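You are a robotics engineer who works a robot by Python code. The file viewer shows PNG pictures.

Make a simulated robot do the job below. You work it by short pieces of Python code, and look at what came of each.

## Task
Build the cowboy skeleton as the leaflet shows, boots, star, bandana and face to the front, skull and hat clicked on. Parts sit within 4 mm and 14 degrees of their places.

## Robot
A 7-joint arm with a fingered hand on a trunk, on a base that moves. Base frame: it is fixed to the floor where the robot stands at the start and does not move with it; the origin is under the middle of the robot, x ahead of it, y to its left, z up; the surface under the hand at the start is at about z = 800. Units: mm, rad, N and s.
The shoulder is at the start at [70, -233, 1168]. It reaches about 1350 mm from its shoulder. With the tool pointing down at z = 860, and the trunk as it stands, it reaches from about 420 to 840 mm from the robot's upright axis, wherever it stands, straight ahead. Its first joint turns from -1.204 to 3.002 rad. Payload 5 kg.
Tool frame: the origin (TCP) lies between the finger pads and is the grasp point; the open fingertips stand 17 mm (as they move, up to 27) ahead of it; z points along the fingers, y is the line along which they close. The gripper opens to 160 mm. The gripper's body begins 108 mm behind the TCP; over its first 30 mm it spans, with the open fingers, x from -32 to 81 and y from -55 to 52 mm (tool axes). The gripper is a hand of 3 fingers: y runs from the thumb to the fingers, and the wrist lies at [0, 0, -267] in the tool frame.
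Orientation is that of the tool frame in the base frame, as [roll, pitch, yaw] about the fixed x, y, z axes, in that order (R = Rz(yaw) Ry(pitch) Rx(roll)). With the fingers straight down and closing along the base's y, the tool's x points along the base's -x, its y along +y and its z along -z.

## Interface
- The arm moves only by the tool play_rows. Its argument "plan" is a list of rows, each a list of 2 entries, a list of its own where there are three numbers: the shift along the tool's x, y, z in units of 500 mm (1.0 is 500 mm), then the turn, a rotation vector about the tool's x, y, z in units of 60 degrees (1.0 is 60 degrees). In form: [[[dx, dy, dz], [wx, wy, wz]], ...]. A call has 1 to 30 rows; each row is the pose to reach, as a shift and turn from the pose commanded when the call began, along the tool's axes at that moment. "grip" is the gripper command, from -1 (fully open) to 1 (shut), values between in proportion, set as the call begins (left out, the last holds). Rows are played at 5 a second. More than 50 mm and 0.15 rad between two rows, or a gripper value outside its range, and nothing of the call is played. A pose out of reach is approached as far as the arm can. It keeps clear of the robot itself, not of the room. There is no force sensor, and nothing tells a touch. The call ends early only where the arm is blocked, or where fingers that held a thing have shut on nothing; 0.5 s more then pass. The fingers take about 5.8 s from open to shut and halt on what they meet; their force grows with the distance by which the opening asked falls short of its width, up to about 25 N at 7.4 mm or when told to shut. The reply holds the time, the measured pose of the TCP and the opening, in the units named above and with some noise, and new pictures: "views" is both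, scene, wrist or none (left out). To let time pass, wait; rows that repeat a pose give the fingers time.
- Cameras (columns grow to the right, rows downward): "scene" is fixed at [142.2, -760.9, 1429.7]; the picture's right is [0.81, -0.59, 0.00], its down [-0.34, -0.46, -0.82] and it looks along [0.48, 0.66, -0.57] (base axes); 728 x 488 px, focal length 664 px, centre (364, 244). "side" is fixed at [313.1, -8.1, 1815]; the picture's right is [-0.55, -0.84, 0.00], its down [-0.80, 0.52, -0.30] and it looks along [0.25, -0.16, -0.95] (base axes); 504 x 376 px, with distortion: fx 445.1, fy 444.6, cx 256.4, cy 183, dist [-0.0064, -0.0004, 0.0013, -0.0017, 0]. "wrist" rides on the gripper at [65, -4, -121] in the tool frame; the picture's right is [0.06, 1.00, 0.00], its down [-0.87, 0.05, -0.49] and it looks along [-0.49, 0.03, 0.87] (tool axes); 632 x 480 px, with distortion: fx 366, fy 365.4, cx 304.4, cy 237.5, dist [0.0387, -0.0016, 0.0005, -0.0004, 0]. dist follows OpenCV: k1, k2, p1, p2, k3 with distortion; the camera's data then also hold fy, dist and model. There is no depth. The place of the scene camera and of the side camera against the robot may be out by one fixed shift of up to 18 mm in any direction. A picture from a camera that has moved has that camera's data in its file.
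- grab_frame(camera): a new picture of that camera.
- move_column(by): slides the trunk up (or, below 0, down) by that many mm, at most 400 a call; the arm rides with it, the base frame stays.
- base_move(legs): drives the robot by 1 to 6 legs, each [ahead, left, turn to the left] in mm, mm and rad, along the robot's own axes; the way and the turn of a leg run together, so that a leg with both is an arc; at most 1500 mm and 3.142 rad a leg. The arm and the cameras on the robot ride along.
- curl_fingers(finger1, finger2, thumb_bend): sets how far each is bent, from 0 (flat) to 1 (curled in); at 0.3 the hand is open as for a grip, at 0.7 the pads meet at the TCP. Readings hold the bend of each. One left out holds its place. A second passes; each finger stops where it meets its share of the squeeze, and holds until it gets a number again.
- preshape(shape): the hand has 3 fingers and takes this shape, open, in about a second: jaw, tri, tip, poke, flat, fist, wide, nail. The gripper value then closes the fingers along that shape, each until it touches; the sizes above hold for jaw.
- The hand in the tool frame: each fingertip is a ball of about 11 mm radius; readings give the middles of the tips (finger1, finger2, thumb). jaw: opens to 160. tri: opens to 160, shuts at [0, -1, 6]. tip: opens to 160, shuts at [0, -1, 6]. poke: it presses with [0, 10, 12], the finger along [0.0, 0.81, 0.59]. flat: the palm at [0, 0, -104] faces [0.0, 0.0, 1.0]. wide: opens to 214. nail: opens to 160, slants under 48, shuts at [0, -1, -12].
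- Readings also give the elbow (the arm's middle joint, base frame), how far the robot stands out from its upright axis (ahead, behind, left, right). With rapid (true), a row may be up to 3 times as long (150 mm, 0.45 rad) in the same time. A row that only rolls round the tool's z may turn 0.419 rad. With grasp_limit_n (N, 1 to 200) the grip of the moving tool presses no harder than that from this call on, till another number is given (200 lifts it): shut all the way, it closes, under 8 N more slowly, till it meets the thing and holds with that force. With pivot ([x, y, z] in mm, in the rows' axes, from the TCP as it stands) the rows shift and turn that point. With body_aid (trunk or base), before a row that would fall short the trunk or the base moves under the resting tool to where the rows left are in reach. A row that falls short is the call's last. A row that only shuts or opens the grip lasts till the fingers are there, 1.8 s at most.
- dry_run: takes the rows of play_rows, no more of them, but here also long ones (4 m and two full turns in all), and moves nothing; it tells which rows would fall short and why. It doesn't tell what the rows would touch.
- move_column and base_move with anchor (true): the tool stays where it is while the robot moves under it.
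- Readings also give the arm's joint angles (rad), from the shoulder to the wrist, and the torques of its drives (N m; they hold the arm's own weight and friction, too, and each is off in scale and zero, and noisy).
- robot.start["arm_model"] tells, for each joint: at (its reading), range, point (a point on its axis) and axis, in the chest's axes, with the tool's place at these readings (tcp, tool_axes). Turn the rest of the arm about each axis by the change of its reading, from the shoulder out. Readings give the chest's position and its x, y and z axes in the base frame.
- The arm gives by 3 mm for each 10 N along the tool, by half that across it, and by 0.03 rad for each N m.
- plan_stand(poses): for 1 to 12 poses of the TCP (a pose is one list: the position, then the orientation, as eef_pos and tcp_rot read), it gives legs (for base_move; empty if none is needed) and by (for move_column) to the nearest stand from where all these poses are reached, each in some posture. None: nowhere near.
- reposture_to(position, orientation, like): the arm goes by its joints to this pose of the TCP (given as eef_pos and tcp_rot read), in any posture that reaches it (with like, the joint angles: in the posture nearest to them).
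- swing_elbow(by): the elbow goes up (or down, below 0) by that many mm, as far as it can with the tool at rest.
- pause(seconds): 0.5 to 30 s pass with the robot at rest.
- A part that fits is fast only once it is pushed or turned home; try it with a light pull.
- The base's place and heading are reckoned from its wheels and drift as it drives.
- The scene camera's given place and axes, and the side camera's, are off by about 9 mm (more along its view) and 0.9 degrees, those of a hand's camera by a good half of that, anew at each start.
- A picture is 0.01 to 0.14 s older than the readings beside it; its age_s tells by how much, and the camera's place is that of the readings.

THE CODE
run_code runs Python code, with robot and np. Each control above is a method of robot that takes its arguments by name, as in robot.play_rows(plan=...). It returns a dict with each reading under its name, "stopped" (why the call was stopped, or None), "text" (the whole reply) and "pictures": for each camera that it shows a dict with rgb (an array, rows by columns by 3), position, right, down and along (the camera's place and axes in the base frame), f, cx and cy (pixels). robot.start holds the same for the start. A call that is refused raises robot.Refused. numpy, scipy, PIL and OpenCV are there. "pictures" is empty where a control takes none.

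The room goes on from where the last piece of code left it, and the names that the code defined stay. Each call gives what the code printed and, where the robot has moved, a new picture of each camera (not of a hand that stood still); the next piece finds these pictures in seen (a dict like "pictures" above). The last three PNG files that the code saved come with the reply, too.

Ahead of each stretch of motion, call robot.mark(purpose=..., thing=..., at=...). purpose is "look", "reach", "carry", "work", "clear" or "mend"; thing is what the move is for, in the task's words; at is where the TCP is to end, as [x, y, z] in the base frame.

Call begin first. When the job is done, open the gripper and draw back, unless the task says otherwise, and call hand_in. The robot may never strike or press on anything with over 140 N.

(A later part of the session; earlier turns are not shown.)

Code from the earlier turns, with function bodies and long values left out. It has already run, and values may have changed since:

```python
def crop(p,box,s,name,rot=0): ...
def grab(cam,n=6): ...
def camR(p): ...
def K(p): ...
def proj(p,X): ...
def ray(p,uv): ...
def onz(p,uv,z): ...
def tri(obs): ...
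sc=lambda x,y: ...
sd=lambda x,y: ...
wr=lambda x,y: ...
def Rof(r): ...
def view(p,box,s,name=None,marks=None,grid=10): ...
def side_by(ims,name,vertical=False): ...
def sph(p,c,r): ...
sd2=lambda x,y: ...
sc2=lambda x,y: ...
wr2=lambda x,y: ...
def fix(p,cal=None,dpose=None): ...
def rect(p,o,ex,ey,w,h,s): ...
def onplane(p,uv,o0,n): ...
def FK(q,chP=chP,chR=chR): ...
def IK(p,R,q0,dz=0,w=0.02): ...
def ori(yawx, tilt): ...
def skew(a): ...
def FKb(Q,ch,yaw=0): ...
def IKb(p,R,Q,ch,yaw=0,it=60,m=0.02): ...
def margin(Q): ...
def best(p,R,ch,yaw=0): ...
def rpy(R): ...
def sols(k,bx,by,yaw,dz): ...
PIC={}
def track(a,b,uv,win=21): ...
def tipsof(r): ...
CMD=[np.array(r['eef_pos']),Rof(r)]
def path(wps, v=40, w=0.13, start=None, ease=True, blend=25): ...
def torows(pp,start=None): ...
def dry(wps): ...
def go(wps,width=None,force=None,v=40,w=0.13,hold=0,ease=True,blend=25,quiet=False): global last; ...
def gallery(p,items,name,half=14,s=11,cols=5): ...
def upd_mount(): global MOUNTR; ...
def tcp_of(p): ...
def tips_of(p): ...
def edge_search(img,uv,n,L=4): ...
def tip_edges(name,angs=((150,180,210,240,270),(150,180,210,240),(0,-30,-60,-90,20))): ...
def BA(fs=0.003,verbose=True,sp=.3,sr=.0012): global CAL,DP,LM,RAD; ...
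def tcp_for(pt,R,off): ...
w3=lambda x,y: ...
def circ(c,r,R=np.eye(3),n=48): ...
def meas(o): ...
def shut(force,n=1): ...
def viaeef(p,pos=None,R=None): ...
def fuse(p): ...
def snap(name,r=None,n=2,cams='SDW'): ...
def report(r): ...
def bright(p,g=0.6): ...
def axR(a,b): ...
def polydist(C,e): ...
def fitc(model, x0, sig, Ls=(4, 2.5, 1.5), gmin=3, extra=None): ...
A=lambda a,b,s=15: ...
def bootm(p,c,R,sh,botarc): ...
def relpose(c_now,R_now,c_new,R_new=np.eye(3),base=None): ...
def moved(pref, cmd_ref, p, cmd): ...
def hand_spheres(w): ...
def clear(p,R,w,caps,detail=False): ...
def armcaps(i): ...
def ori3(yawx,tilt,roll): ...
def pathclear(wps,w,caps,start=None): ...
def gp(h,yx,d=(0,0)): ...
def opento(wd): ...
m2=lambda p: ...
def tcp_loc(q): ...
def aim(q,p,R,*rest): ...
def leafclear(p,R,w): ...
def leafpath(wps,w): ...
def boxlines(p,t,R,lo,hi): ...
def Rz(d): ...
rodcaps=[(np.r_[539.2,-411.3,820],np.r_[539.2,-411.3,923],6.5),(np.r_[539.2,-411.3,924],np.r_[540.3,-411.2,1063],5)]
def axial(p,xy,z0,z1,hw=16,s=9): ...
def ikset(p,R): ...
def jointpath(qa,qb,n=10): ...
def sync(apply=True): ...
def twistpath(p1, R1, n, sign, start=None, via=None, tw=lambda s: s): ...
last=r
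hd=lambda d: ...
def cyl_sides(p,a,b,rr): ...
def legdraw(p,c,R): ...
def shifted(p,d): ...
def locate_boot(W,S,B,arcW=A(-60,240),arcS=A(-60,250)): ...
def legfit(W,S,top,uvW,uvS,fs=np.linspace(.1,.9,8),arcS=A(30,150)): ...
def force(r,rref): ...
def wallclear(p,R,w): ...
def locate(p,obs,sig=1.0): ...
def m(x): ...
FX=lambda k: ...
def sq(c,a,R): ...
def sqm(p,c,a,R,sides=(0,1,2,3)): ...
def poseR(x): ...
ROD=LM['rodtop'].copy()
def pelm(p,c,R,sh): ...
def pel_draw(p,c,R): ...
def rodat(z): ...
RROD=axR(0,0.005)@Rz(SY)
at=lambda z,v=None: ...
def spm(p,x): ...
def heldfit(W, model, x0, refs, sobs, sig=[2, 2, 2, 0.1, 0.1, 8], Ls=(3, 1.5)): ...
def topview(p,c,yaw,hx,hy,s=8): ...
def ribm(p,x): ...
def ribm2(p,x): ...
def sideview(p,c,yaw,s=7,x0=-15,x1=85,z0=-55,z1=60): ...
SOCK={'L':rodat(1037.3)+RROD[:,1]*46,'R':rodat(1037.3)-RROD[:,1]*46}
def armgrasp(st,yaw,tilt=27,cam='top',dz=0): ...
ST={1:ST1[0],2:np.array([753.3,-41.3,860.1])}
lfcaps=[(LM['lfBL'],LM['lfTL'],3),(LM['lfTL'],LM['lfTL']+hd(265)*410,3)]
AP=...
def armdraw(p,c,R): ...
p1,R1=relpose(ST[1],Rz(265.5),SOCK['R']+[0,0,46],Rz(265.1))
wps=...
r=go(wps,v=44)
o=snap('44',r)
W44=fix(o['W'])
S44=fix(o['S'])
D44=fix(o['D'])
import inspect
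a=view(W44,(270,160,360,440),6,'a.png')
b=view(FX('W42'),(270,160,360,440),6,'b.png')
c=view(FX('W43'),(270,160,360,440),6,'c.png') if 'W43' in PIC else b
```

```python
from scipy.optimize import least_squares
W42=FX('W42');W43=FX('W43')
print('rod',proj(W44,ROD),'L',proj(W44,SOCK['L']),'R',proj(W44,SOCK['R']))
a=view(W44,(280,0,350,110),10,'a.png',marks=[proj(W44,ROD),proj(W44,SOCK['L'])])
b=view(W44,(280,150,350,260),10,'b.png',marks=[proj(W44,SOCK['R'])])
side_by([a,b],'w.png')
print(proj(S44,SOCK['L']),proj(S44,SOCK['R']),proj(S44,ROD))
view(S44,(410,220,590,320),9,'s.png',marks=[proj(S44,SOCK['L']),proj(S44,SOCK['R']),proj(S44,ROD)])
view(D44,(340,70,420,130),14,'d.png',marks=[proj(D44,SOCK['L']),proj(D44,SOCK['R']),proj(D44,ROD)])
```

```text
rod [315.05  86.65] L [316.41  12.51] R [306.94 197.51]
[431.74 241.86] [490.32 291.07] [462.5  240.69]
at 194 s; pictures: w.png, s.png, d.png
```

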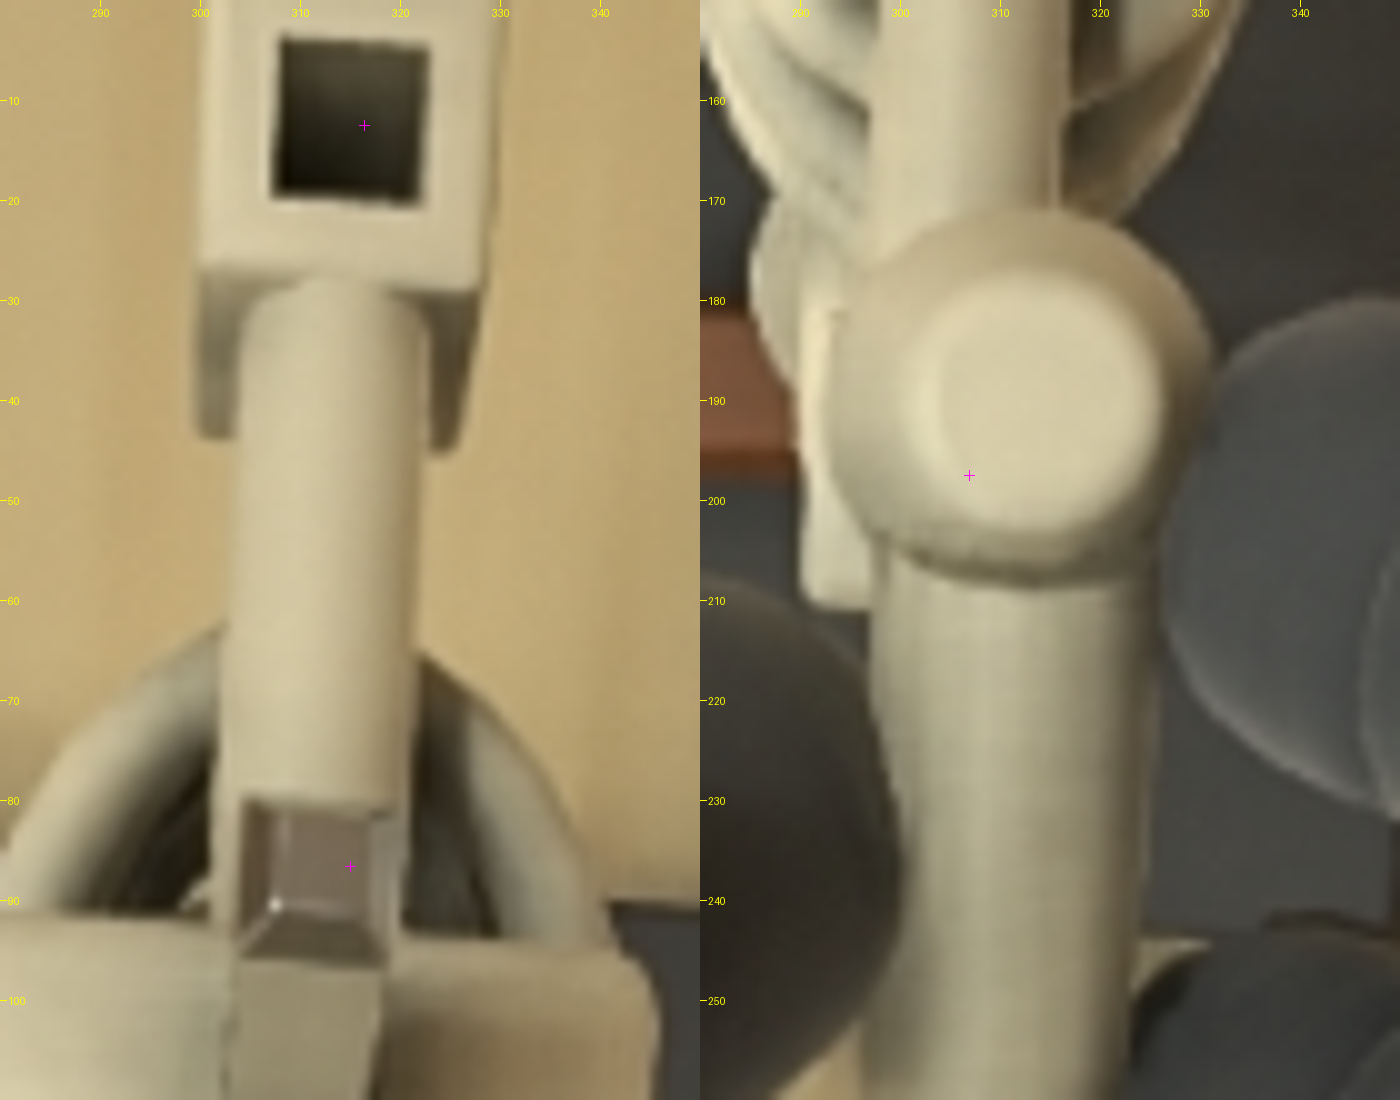

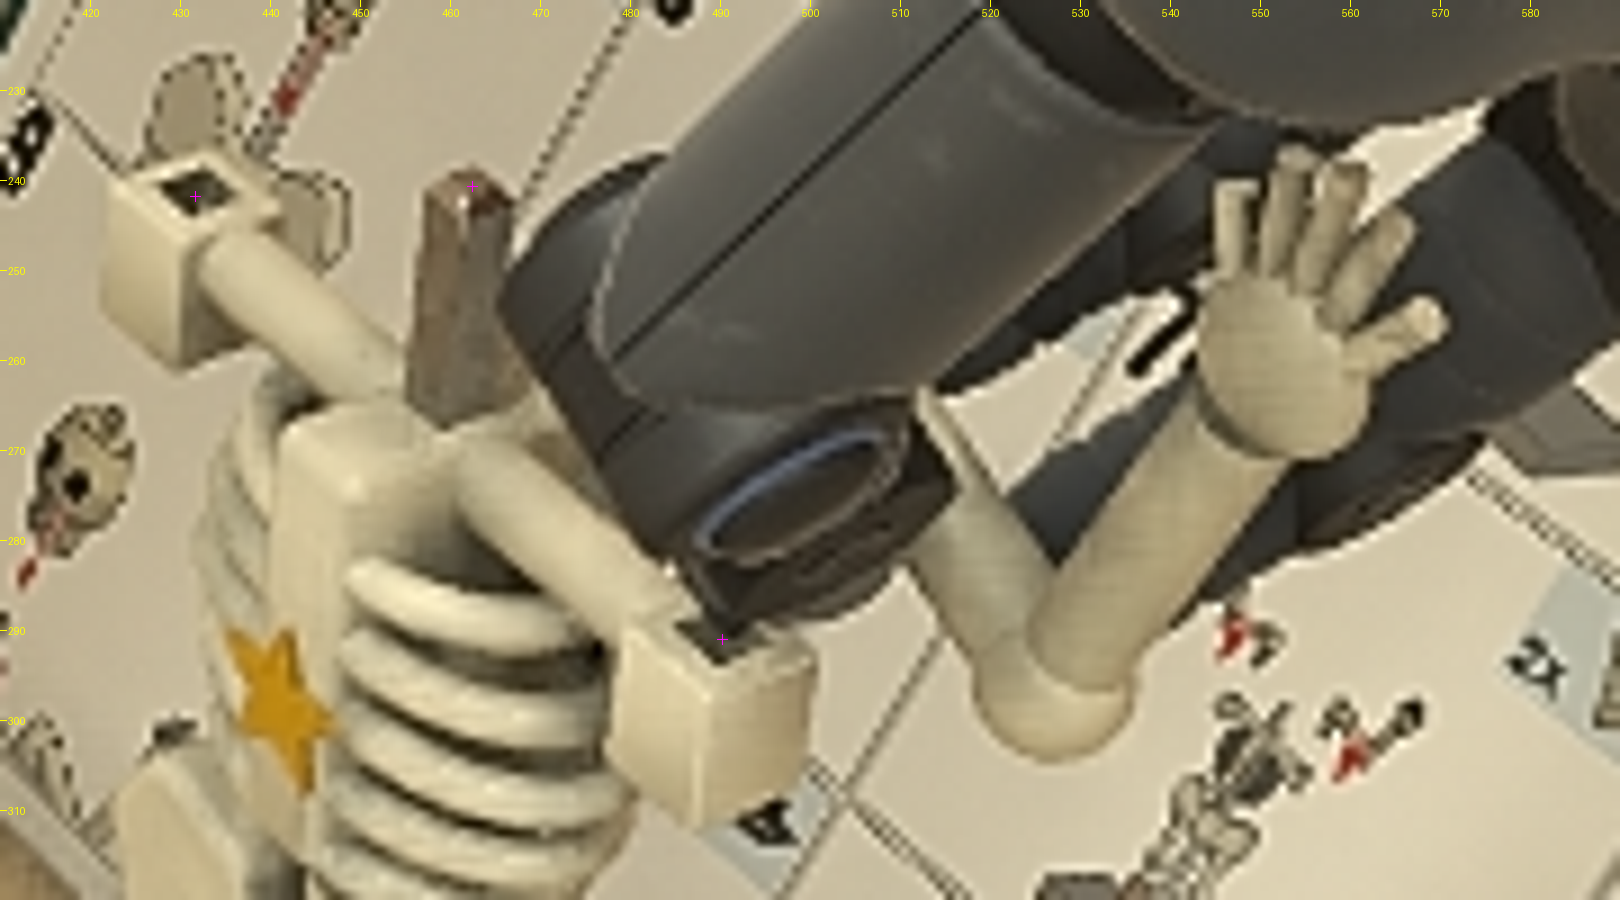

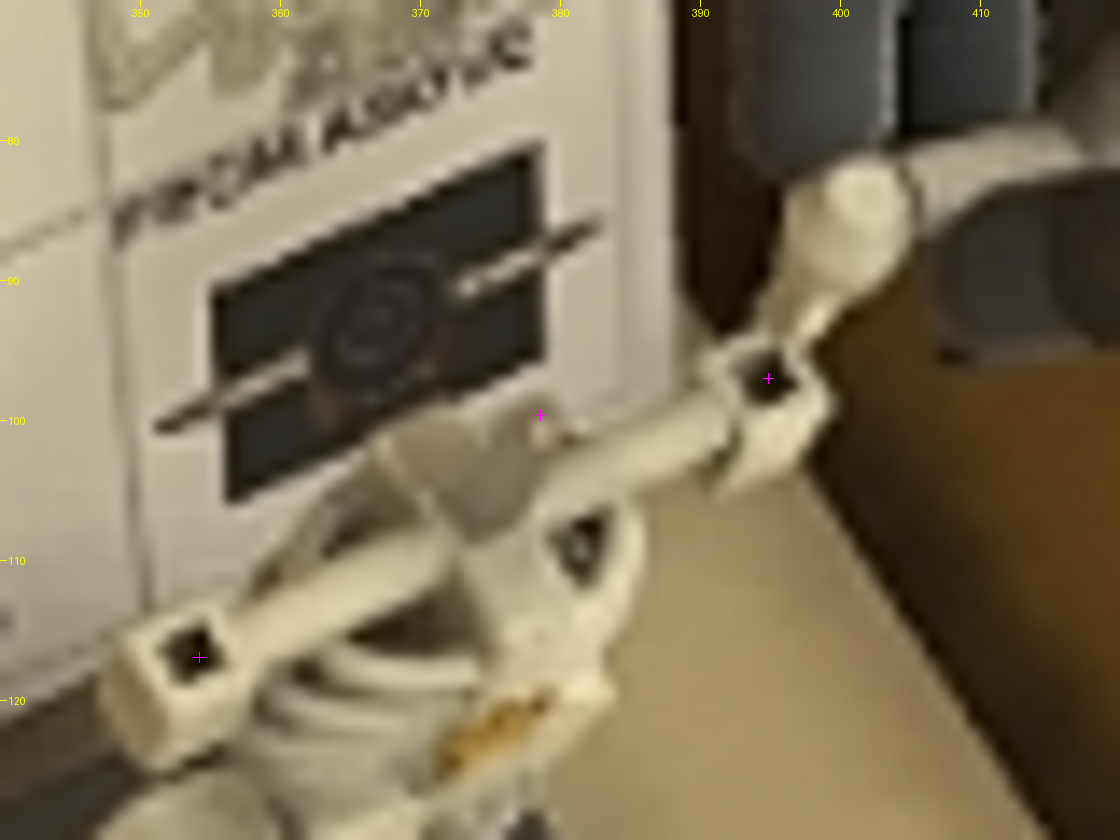

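```python
Q=locate(W44,[(ROD,(312.0,86.0)),(SOCK['R'],(304.3,197.2))])
print(type(Q)); 
if isinstance(Q,tuple): print(Q[1:]);Q=Q[0]
print(Q['position']-W44['position'], proj(Q,ROD),proj(Q,SOCK['R']),proj(Q,SOCK['L']))
S42=FX('S42');S41=FX('S41')
for k in ['S41','S44']:
    p=FX(k);print(k,proj(p,ST[1]),proj(p,ST[2]))
view(S44,(330,140,440,250),12,'s.png')
```

```text
locate [ 1.33 -0.21 -0.24] [-0.02  0.03  0.09 -0.03]
<class 'dict'>
[ 1.33 -0.21 -0.24] [311.98  86.03] [304.39 197.17] [313.77  11.86]
S41 [356.77 165.77] [391.8  194.83]
S44 [356.77 165.77] [391.8  194.83]
at 194 s; pictures: s.png
```

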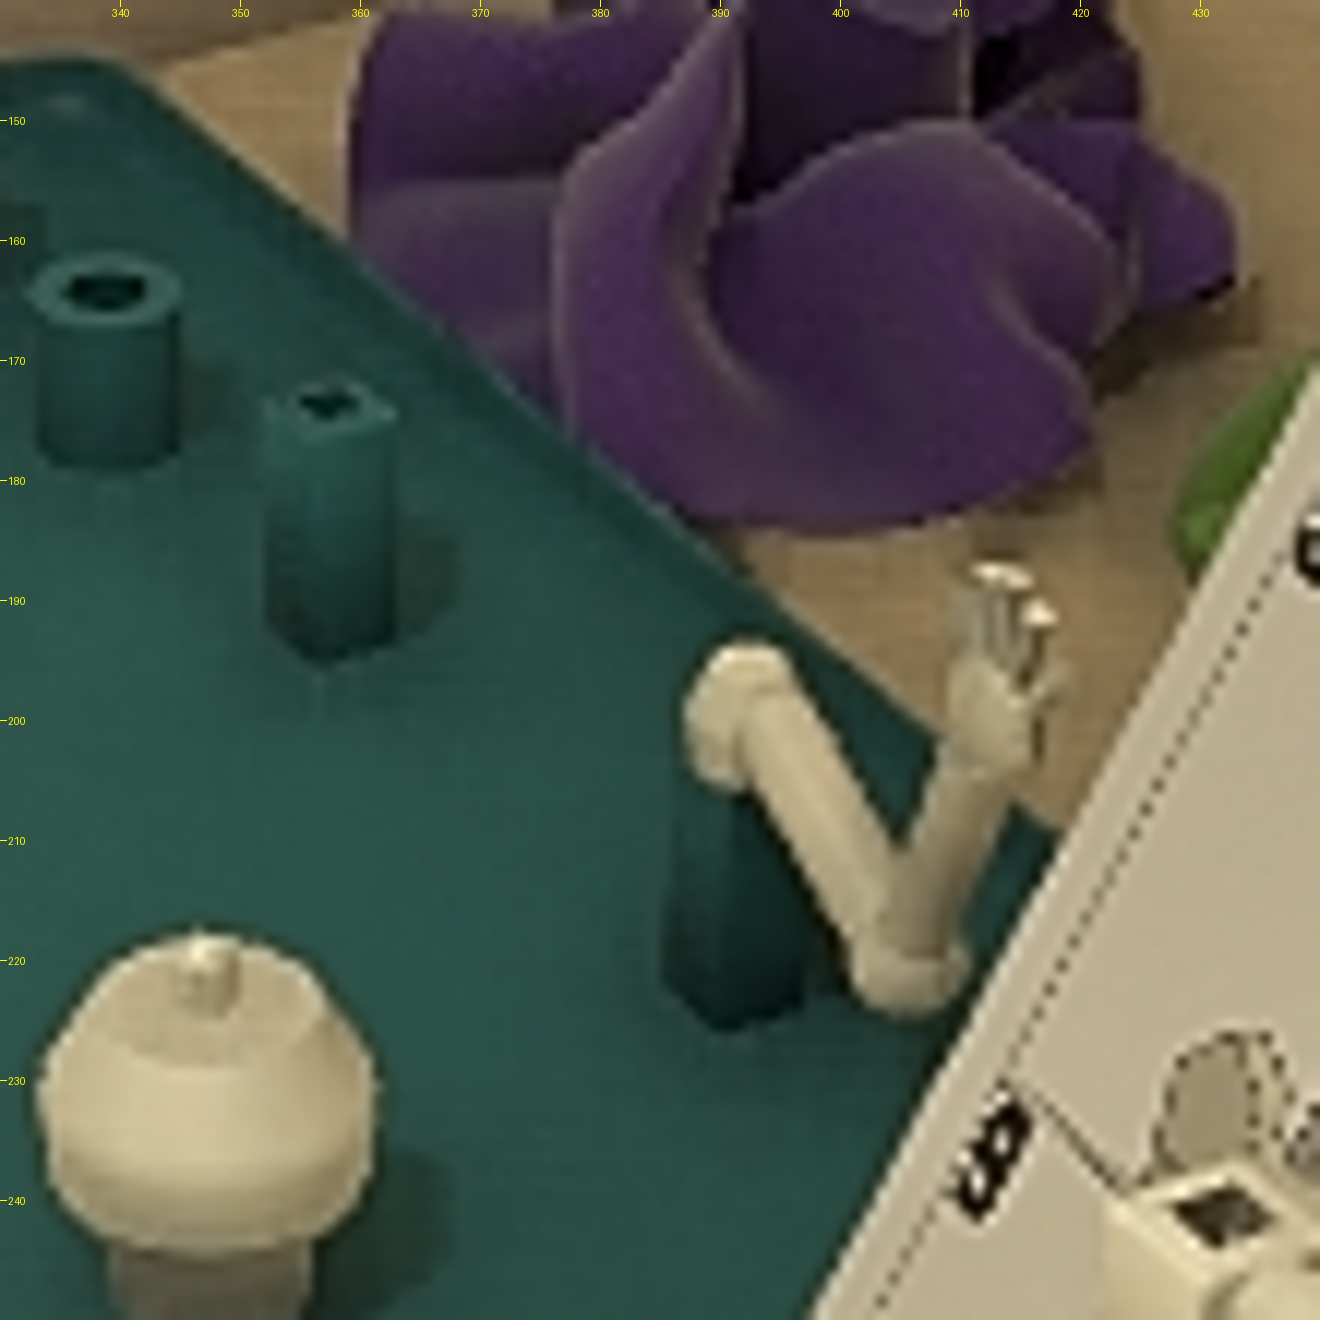

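```python
o42={'sh':(308.8,196.2),'el':(302.5,270.3),'f':[(303.3,312.6),(302.8,331.3),(302,347.3),(301,358.6),(299.6,364.8)]}
o43={'sh':(312.3,190.2),'el':(306.7,283.5),'f':[(312,346.2),(312.5,374.8),(311.8,398.5),(310.5,414.3),(308.8,420)]}
o44={'sh':(312.2,190.4),'el':(308,284),'f':[(320.3,348.3),(322.3,377),(323.3,400.5),(322,415.5),(318.3,421)]}
s44={'el':(527,296),'f':[(547.7,240.8),(553.8,237.6),(559.5,239.2),(564.8,244.6),(568.8,255.2)]}
s2={'top':(392.3,195.5),'el':(405.6,220.3)}
def mpts(m): return {'top':np.zeros(3),'sh':np.array([0,0,-4.5]),'el':np.array([m[0],0,m[1]]),'f':[np.array([m[2+2*i],0,m[3+2*i]]) for i in range(5)]}
m0=np.array([42.5,-25]+[v for f in AP['f'] for v in (f[0],f[2])])
def rs(p,o,M,x,s=1):
    R=poseR(x);r=[]
    for k in o:
        if k=='f':
            for i,uv in enumerate(o['f']): r+=list((proj(p,x[:3]+R@M['f'][i])-uv)/s)
        else: r+=list((proj(p,x[:3]+R@M[k])-o[k])/s)
    return r
W43m=moved(W42,W42['cmd'],PIC['W43'],W43['cmd'])
def res(z):
    m=z[:12];x0=z[12:18];x1=z[18:24];x2=z[24:30];M=mpts(m)
    r=rs(W42,o42,M,x0,.5)+rs(W43m,o43,M,x1,.5)+rs(Q,o44,M,x2,.5)+rs(S44,s44,M,x2,.7)
    r+=list((m-m0)/5)+list((x0[:3]-ST[1])/[2,2,1])+list(x0[3:5]/.015)+list(x1[3:5]/.03)+list((x1[:3]-x0[:3])/[1,1,.7])
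    d1=np.linalg.norm(x1[:3]-W43m['position']);d2=np.linalg.norm(x2[:3]-Q['position']);r+=[(d1-d2)/.5]
    r+=list((proj(D44,x2[:3])-[401.9,84.2])/.5)
    return r
z0=np.r_[m0,ST[1],0,0,265,ST[1],0,0,265,SOCK['R']+[0,0,46],0,0,265]
s=least_squares(res,z0);z=s.x
np.set_printoptions(precision=3,suppress=True)
print(z[:12]);print(z[12:18]);print(z[18:24]);print(z[24:30]);print(np.round(s.fun,1))
xa=z[24:30];Ra=poseR(xa);print('axis',Ra[:,2],'pegtip',xa[:3]-32*Ra[:,2],SOCK['R'])
print('axis0',poseR(z[12:18])[:,2],'axis1',poseR(z[18:24])[:,2])
view(D44,(385,75,415,105),30,'d.png',marks=[proj(D44,xa[:3]+Ra@[a,b,-c]) for a in(-3.3,3.3) for b in (-3.3,3.3) for c in (14,29)]+[proj(D44,xa[:3]-32*Ra[:,2])])
```

```text
[ 41.436 -24.286  50.061  37.686  55.807  44.168  61.445  46.082  66.827  43.814  72.342  36.499]
[764.634  72.914 860.619   0.003  -0.002 264.501]
[764.715  73.649 860.627  -0.021   0.    266.039]
[ 538.343 -456.551 1083.354   -0.013    0.028  267.217]
[-0.2  0.4 -0.  -0.4  0.5 -0.1  0.  -0.  -0.2 -0.3 -0.3 -0.   0.2  0.2  0.1 -0.5 -0.1  0.5  0.1  0.4 -0.4  0.2 -0.   0.2  0.2 -0.4  0.  -0.2  0.1  0.4 -0.5
 -0.2  0.4 -0.1  0.3 -0.2 -0.8  0.  -0.5  0.5  1.5  0.2  0.2 -0.1 -1.   0.3  0.   0.1  0.2 -0.3 -0.8  0.  -1.4  0.8 -0.2  0.1  0.1  0.3  0.1  0.4  0.   0.2
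 -0.   0.3 -0.1  0.   0.3  0.   0.6  0.2 -0.1 -0.7  0.   0.1  0.7  0.   0.3 -1.1  0. ]
axis [0.028 0.013 1.   ] pegtip [ 537.434 -456.98  1051.37 ] [ 536.071 -456.934 1037.32 ]
axis0 [-0.002 -0.003  1.   ] axis1 [0.    0.021 1.   ]
at 194 s; pictures: d.png
```

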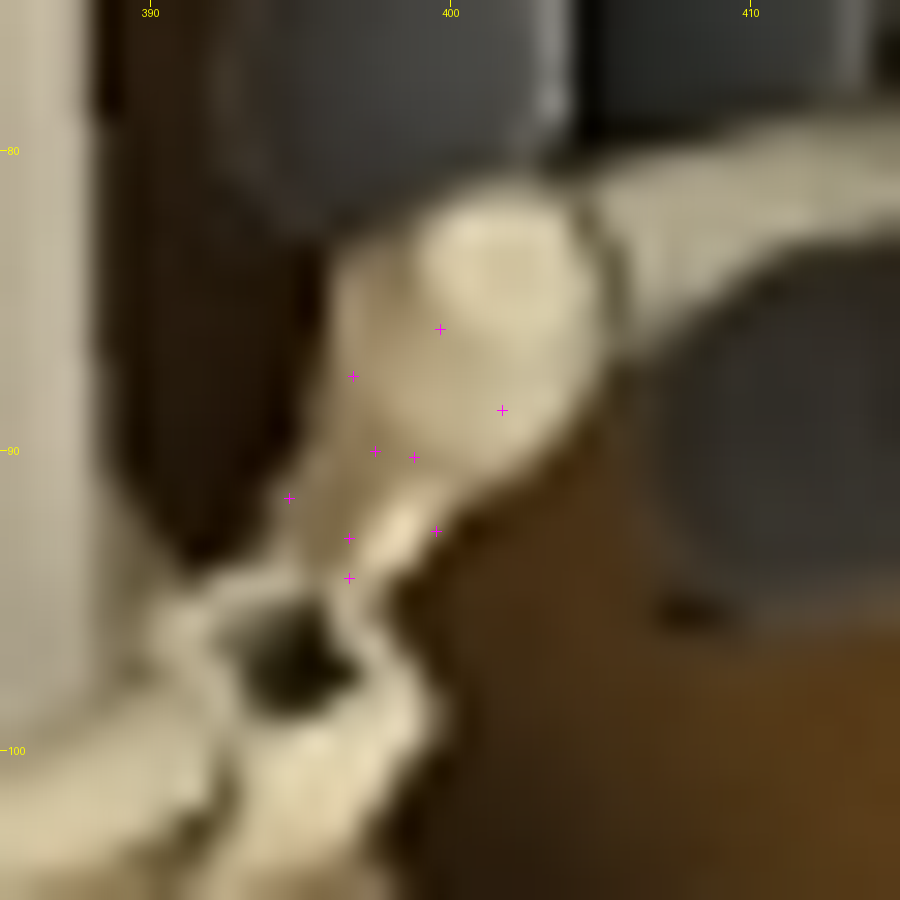

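```python
MA=z[:12].copy()
RA_R=Rz(264.8)
baseA=[CMD[0].copy(),CMD[1].copy()];cA=xa[:3].copy();RA=Ra.copy()
t=relpose(cA,RA,SOCK['R']+[0,0,34.5],RA_R,baseA);print(t[0]-CMD[0])
tend=relpose(cA,RA,SOCK['R']+[0,0,14],RA_R,baseA)
robot.mark(purpose='carry',thing='right arm',at=[float(v) for v in tend[0]])
r0=go([(t[0],t[1],8)])
P=snap('45',r0);W45,S45,D45=P['W'],P['S'],P['D']
a=view(W45,(280,20,350,130),8,'a.png',marks=[proj(W45,ROD)])
b=view(W45,(280,150,350,260),8,'b.png',marks=[proj(W45,SOCK['R'])])
c=view(W45,(280,320,350,430),8,'c.png')
side_by([a,b,c],'w.png')
view(D45,(380,75,420,110),24,'d.png',marks=[proj(D45,SOCK['R'])])
view(S45,(410,220,590,330),7,'s.png')
```

```text
[ -2.936  -0.111 -11.92 ]
t 195.1 pos [533.1, -479.0, 1063.5] err [ 1.621 -1.591 -0.955] mrad [-1.  4. -4.] w 7.8 stopped None
   q [1.093, 2.073, -1.679, 1.639, -0.726, 0.583, 2.178] elbow [103.3, -641.0, 1605.9] tq [-8.13, 26.33, 15.86, -0.96, 1.43, 0.31, -0.48] trunk 50.0
tips [[14.4, 15.8, 7.6], [-15.2, 15.0, 7.6], [0.2, -14.7, 4.9]] cam tcp err [-0.354 -2.416 -2.477] [-0.62   4.759 -3.347]
at 195 s; pictures: scene, wrist, side, w.png, d.png, s.png
```

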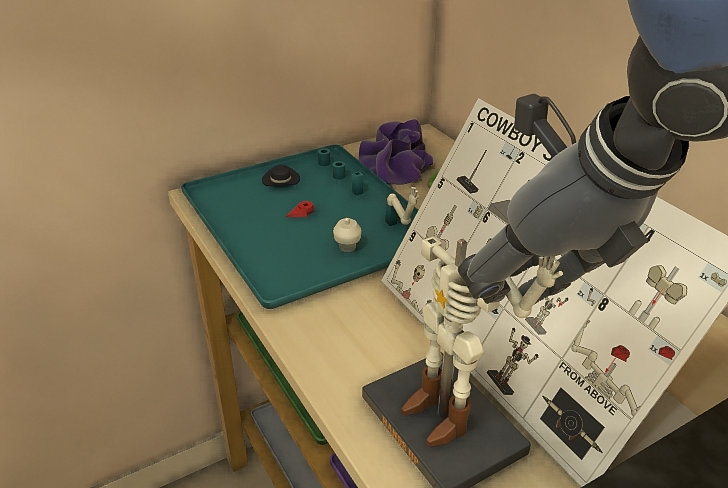

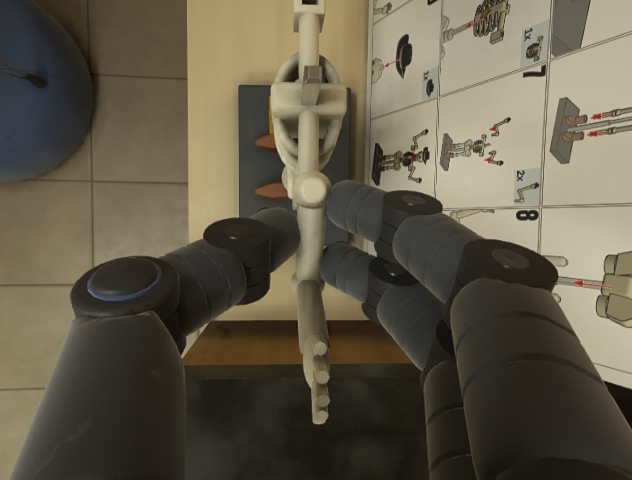

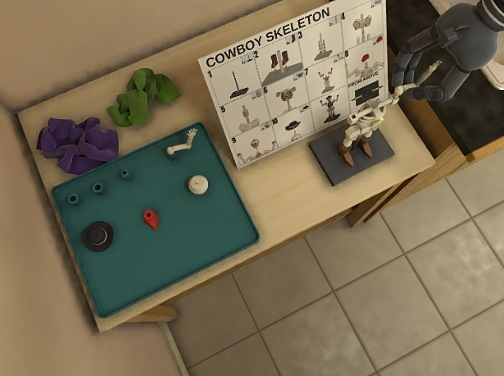

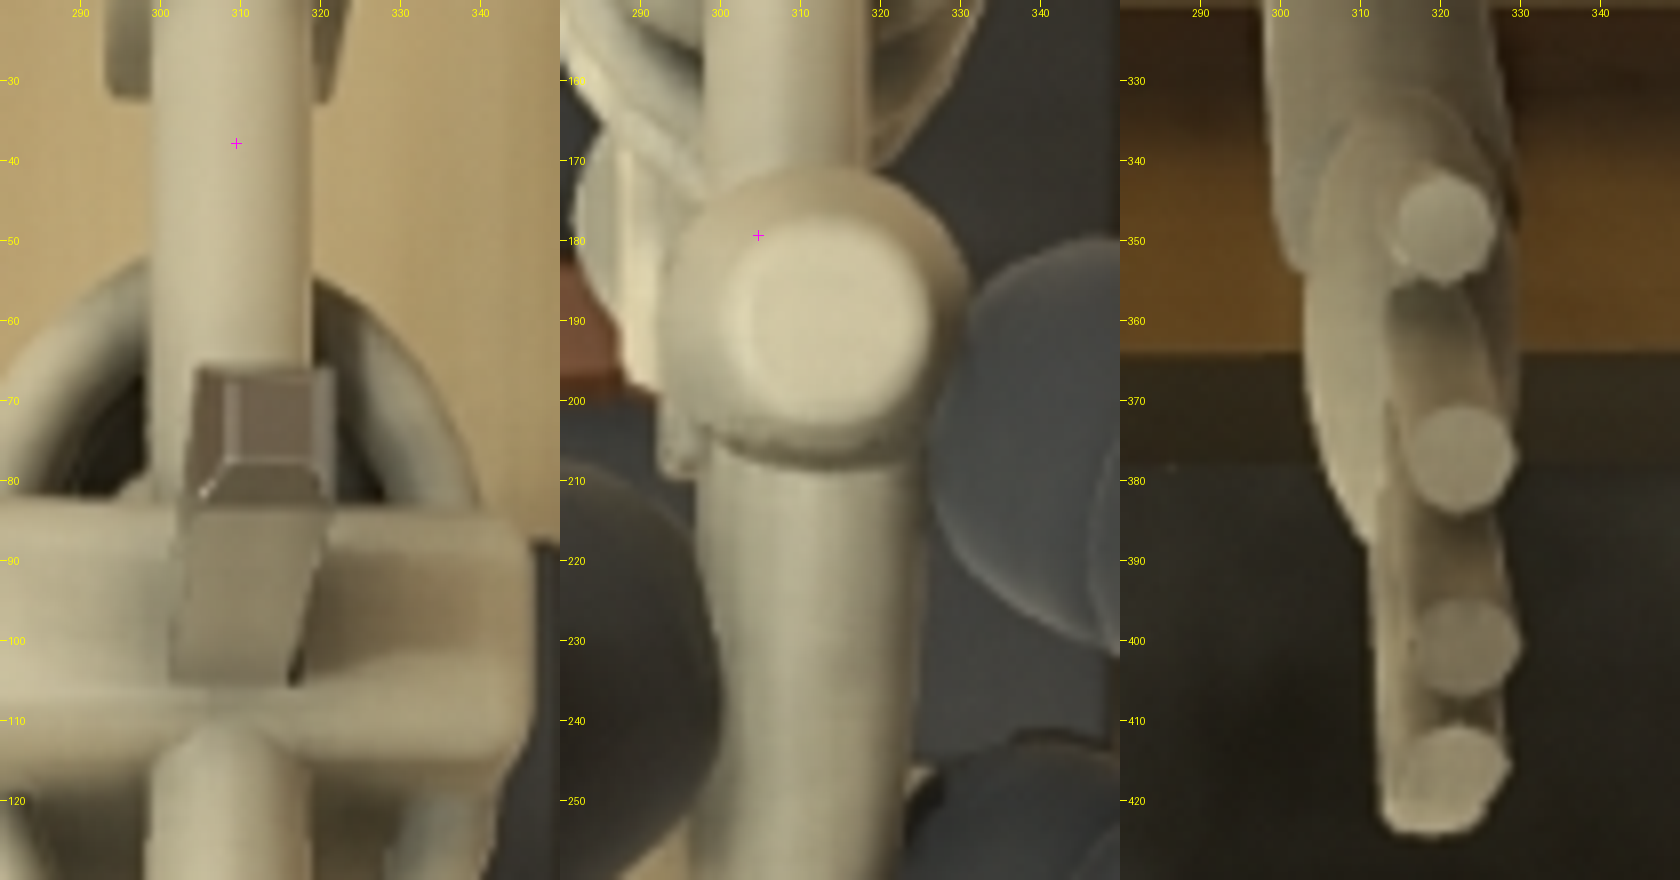

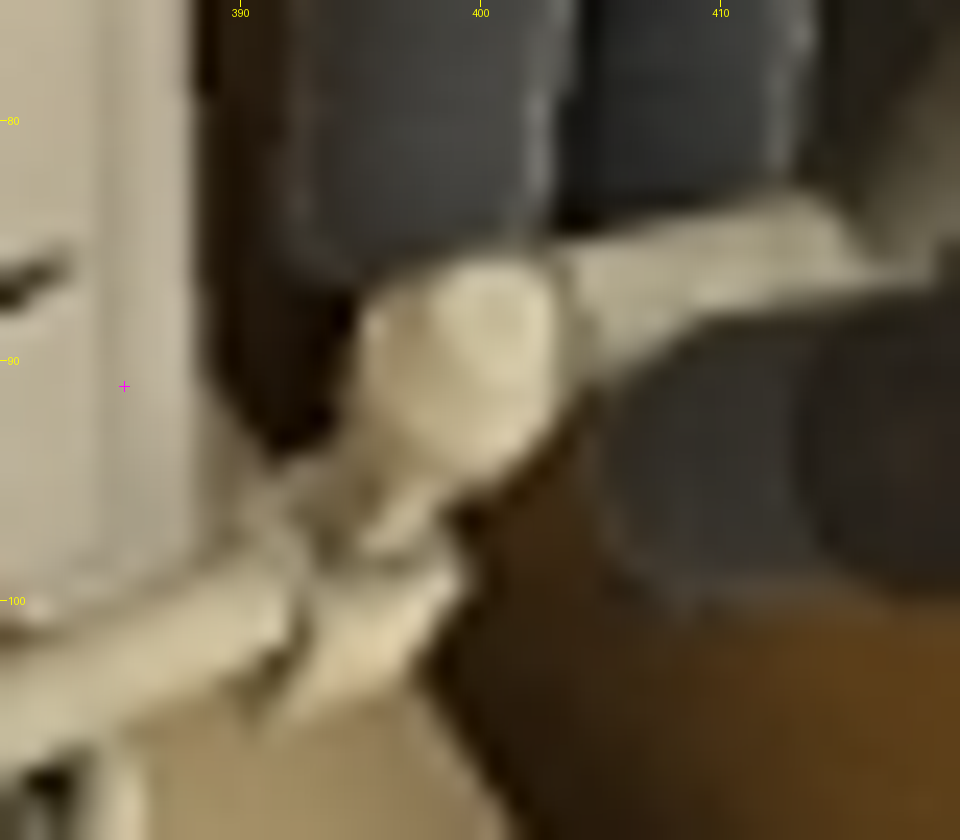

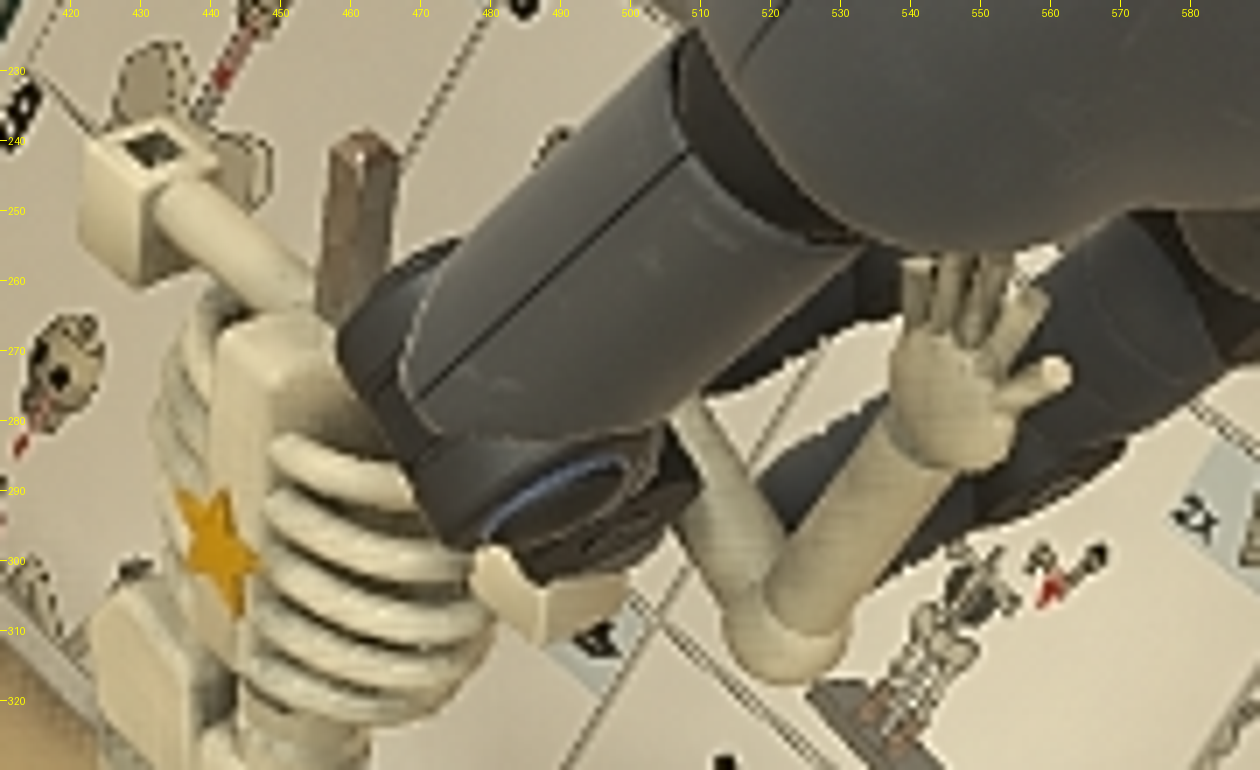

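```python
W45,S45,D45=FX('W45'),FX('S45'),FX('D45')
Q45=locate(W45,[(ROD,(314.0,71.8)),(SOCK['R'],(307.0,195.3))])
def camR(p): return np.c_[p['right'],p['down'],p['along']]
def carry(Qa,Qb,X): return Qb['position']+camR(Qb)@camR(Qa).T@(X-Qa['position'])
tip=carry(Q,Q45,cA-32*RA[:,2]);top=carry(Q,Q45,cA);print(tip-SOCK['R'],top-SOCK['R'],proj(Q45,tip))
view(D45,(380,75,420,110),24,'d.png',marks=[proj(D45,SOCK['R']),proj(D45,top),proj(D45,tip)])
```

```text
locate [ 1.388  1.197 -1.634] [-0.762  0.157  0.984 -0.255]
[-0.035 -0.255  0.087] [ 0.032 -0.221 32.087] [307.966 195.569]
at 195 s; pictures: d.png
```

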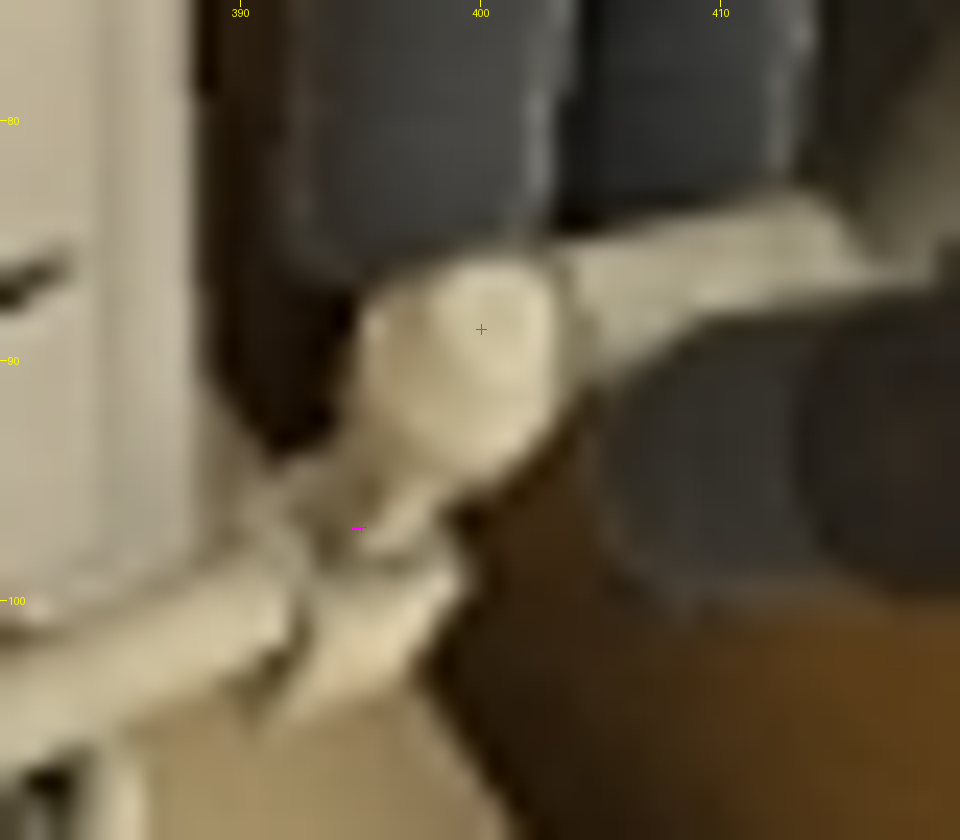

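```python
t=relpose(cA,RA,SOCK['R']+[-0.1,0.1,15],RA_R,baseA)
r1=go([(t[0],t[1],4)])
print(force(r1,r0))
snap('46',r1);W46,S46,D46=FX('W46'),FX('S46'),FX('D46')
a=view(W46,(280,0,350,110),8,'a.png',marks=[proj(W46,ROD)])
b=view(W46,(280,150,350,260),8,'b.png',marks=[proj(W46,SOCK['R'])])
c=view(W46,(280,320,350,430),8,'c.png')
side_by([a,b,c],'w.png')
view(D46,(380,75,420,110),24,'d.png',marks=[proj(D46,SOCK['R']),proj(D46,SOCK['R']+[0,0,14])])
M=mpts(MA)
view(S46,(410,220,590,350),7,'s.png',marks=[proj(S46,SOCK['R']+[0,0,14]+RA_R@v) for v in [M['el']]+M['f']])
```

```text
t 196.8 pos [531.6, -477.7, 1045.7] err [ 0.221 -0.391  0.745] mrad [-1.  4. -4.] w 7.8 stopped None
   q [1.103, 2.058, -1.717, 1.63, -0.695, 0.574, 2.18] elbow [109.9, -638.8, 1598.3] tq [-7.16, 26.29, 15.08, -0.37, 1.47, 0.27, -0.46] trunk 50.0
[-0.215 -0.506  1.181]
tips [[14.4, 15.8, 7.6], [-15.2, 15.0, 7.6], [0.2, -14.7, 4.9]] cam tcp err [-0.58  -2.146 -0.374] [-0.194  4.223 -1.414]
at 197 s; pictures: scene, wrist, side, w.png, d.png, s.png
```

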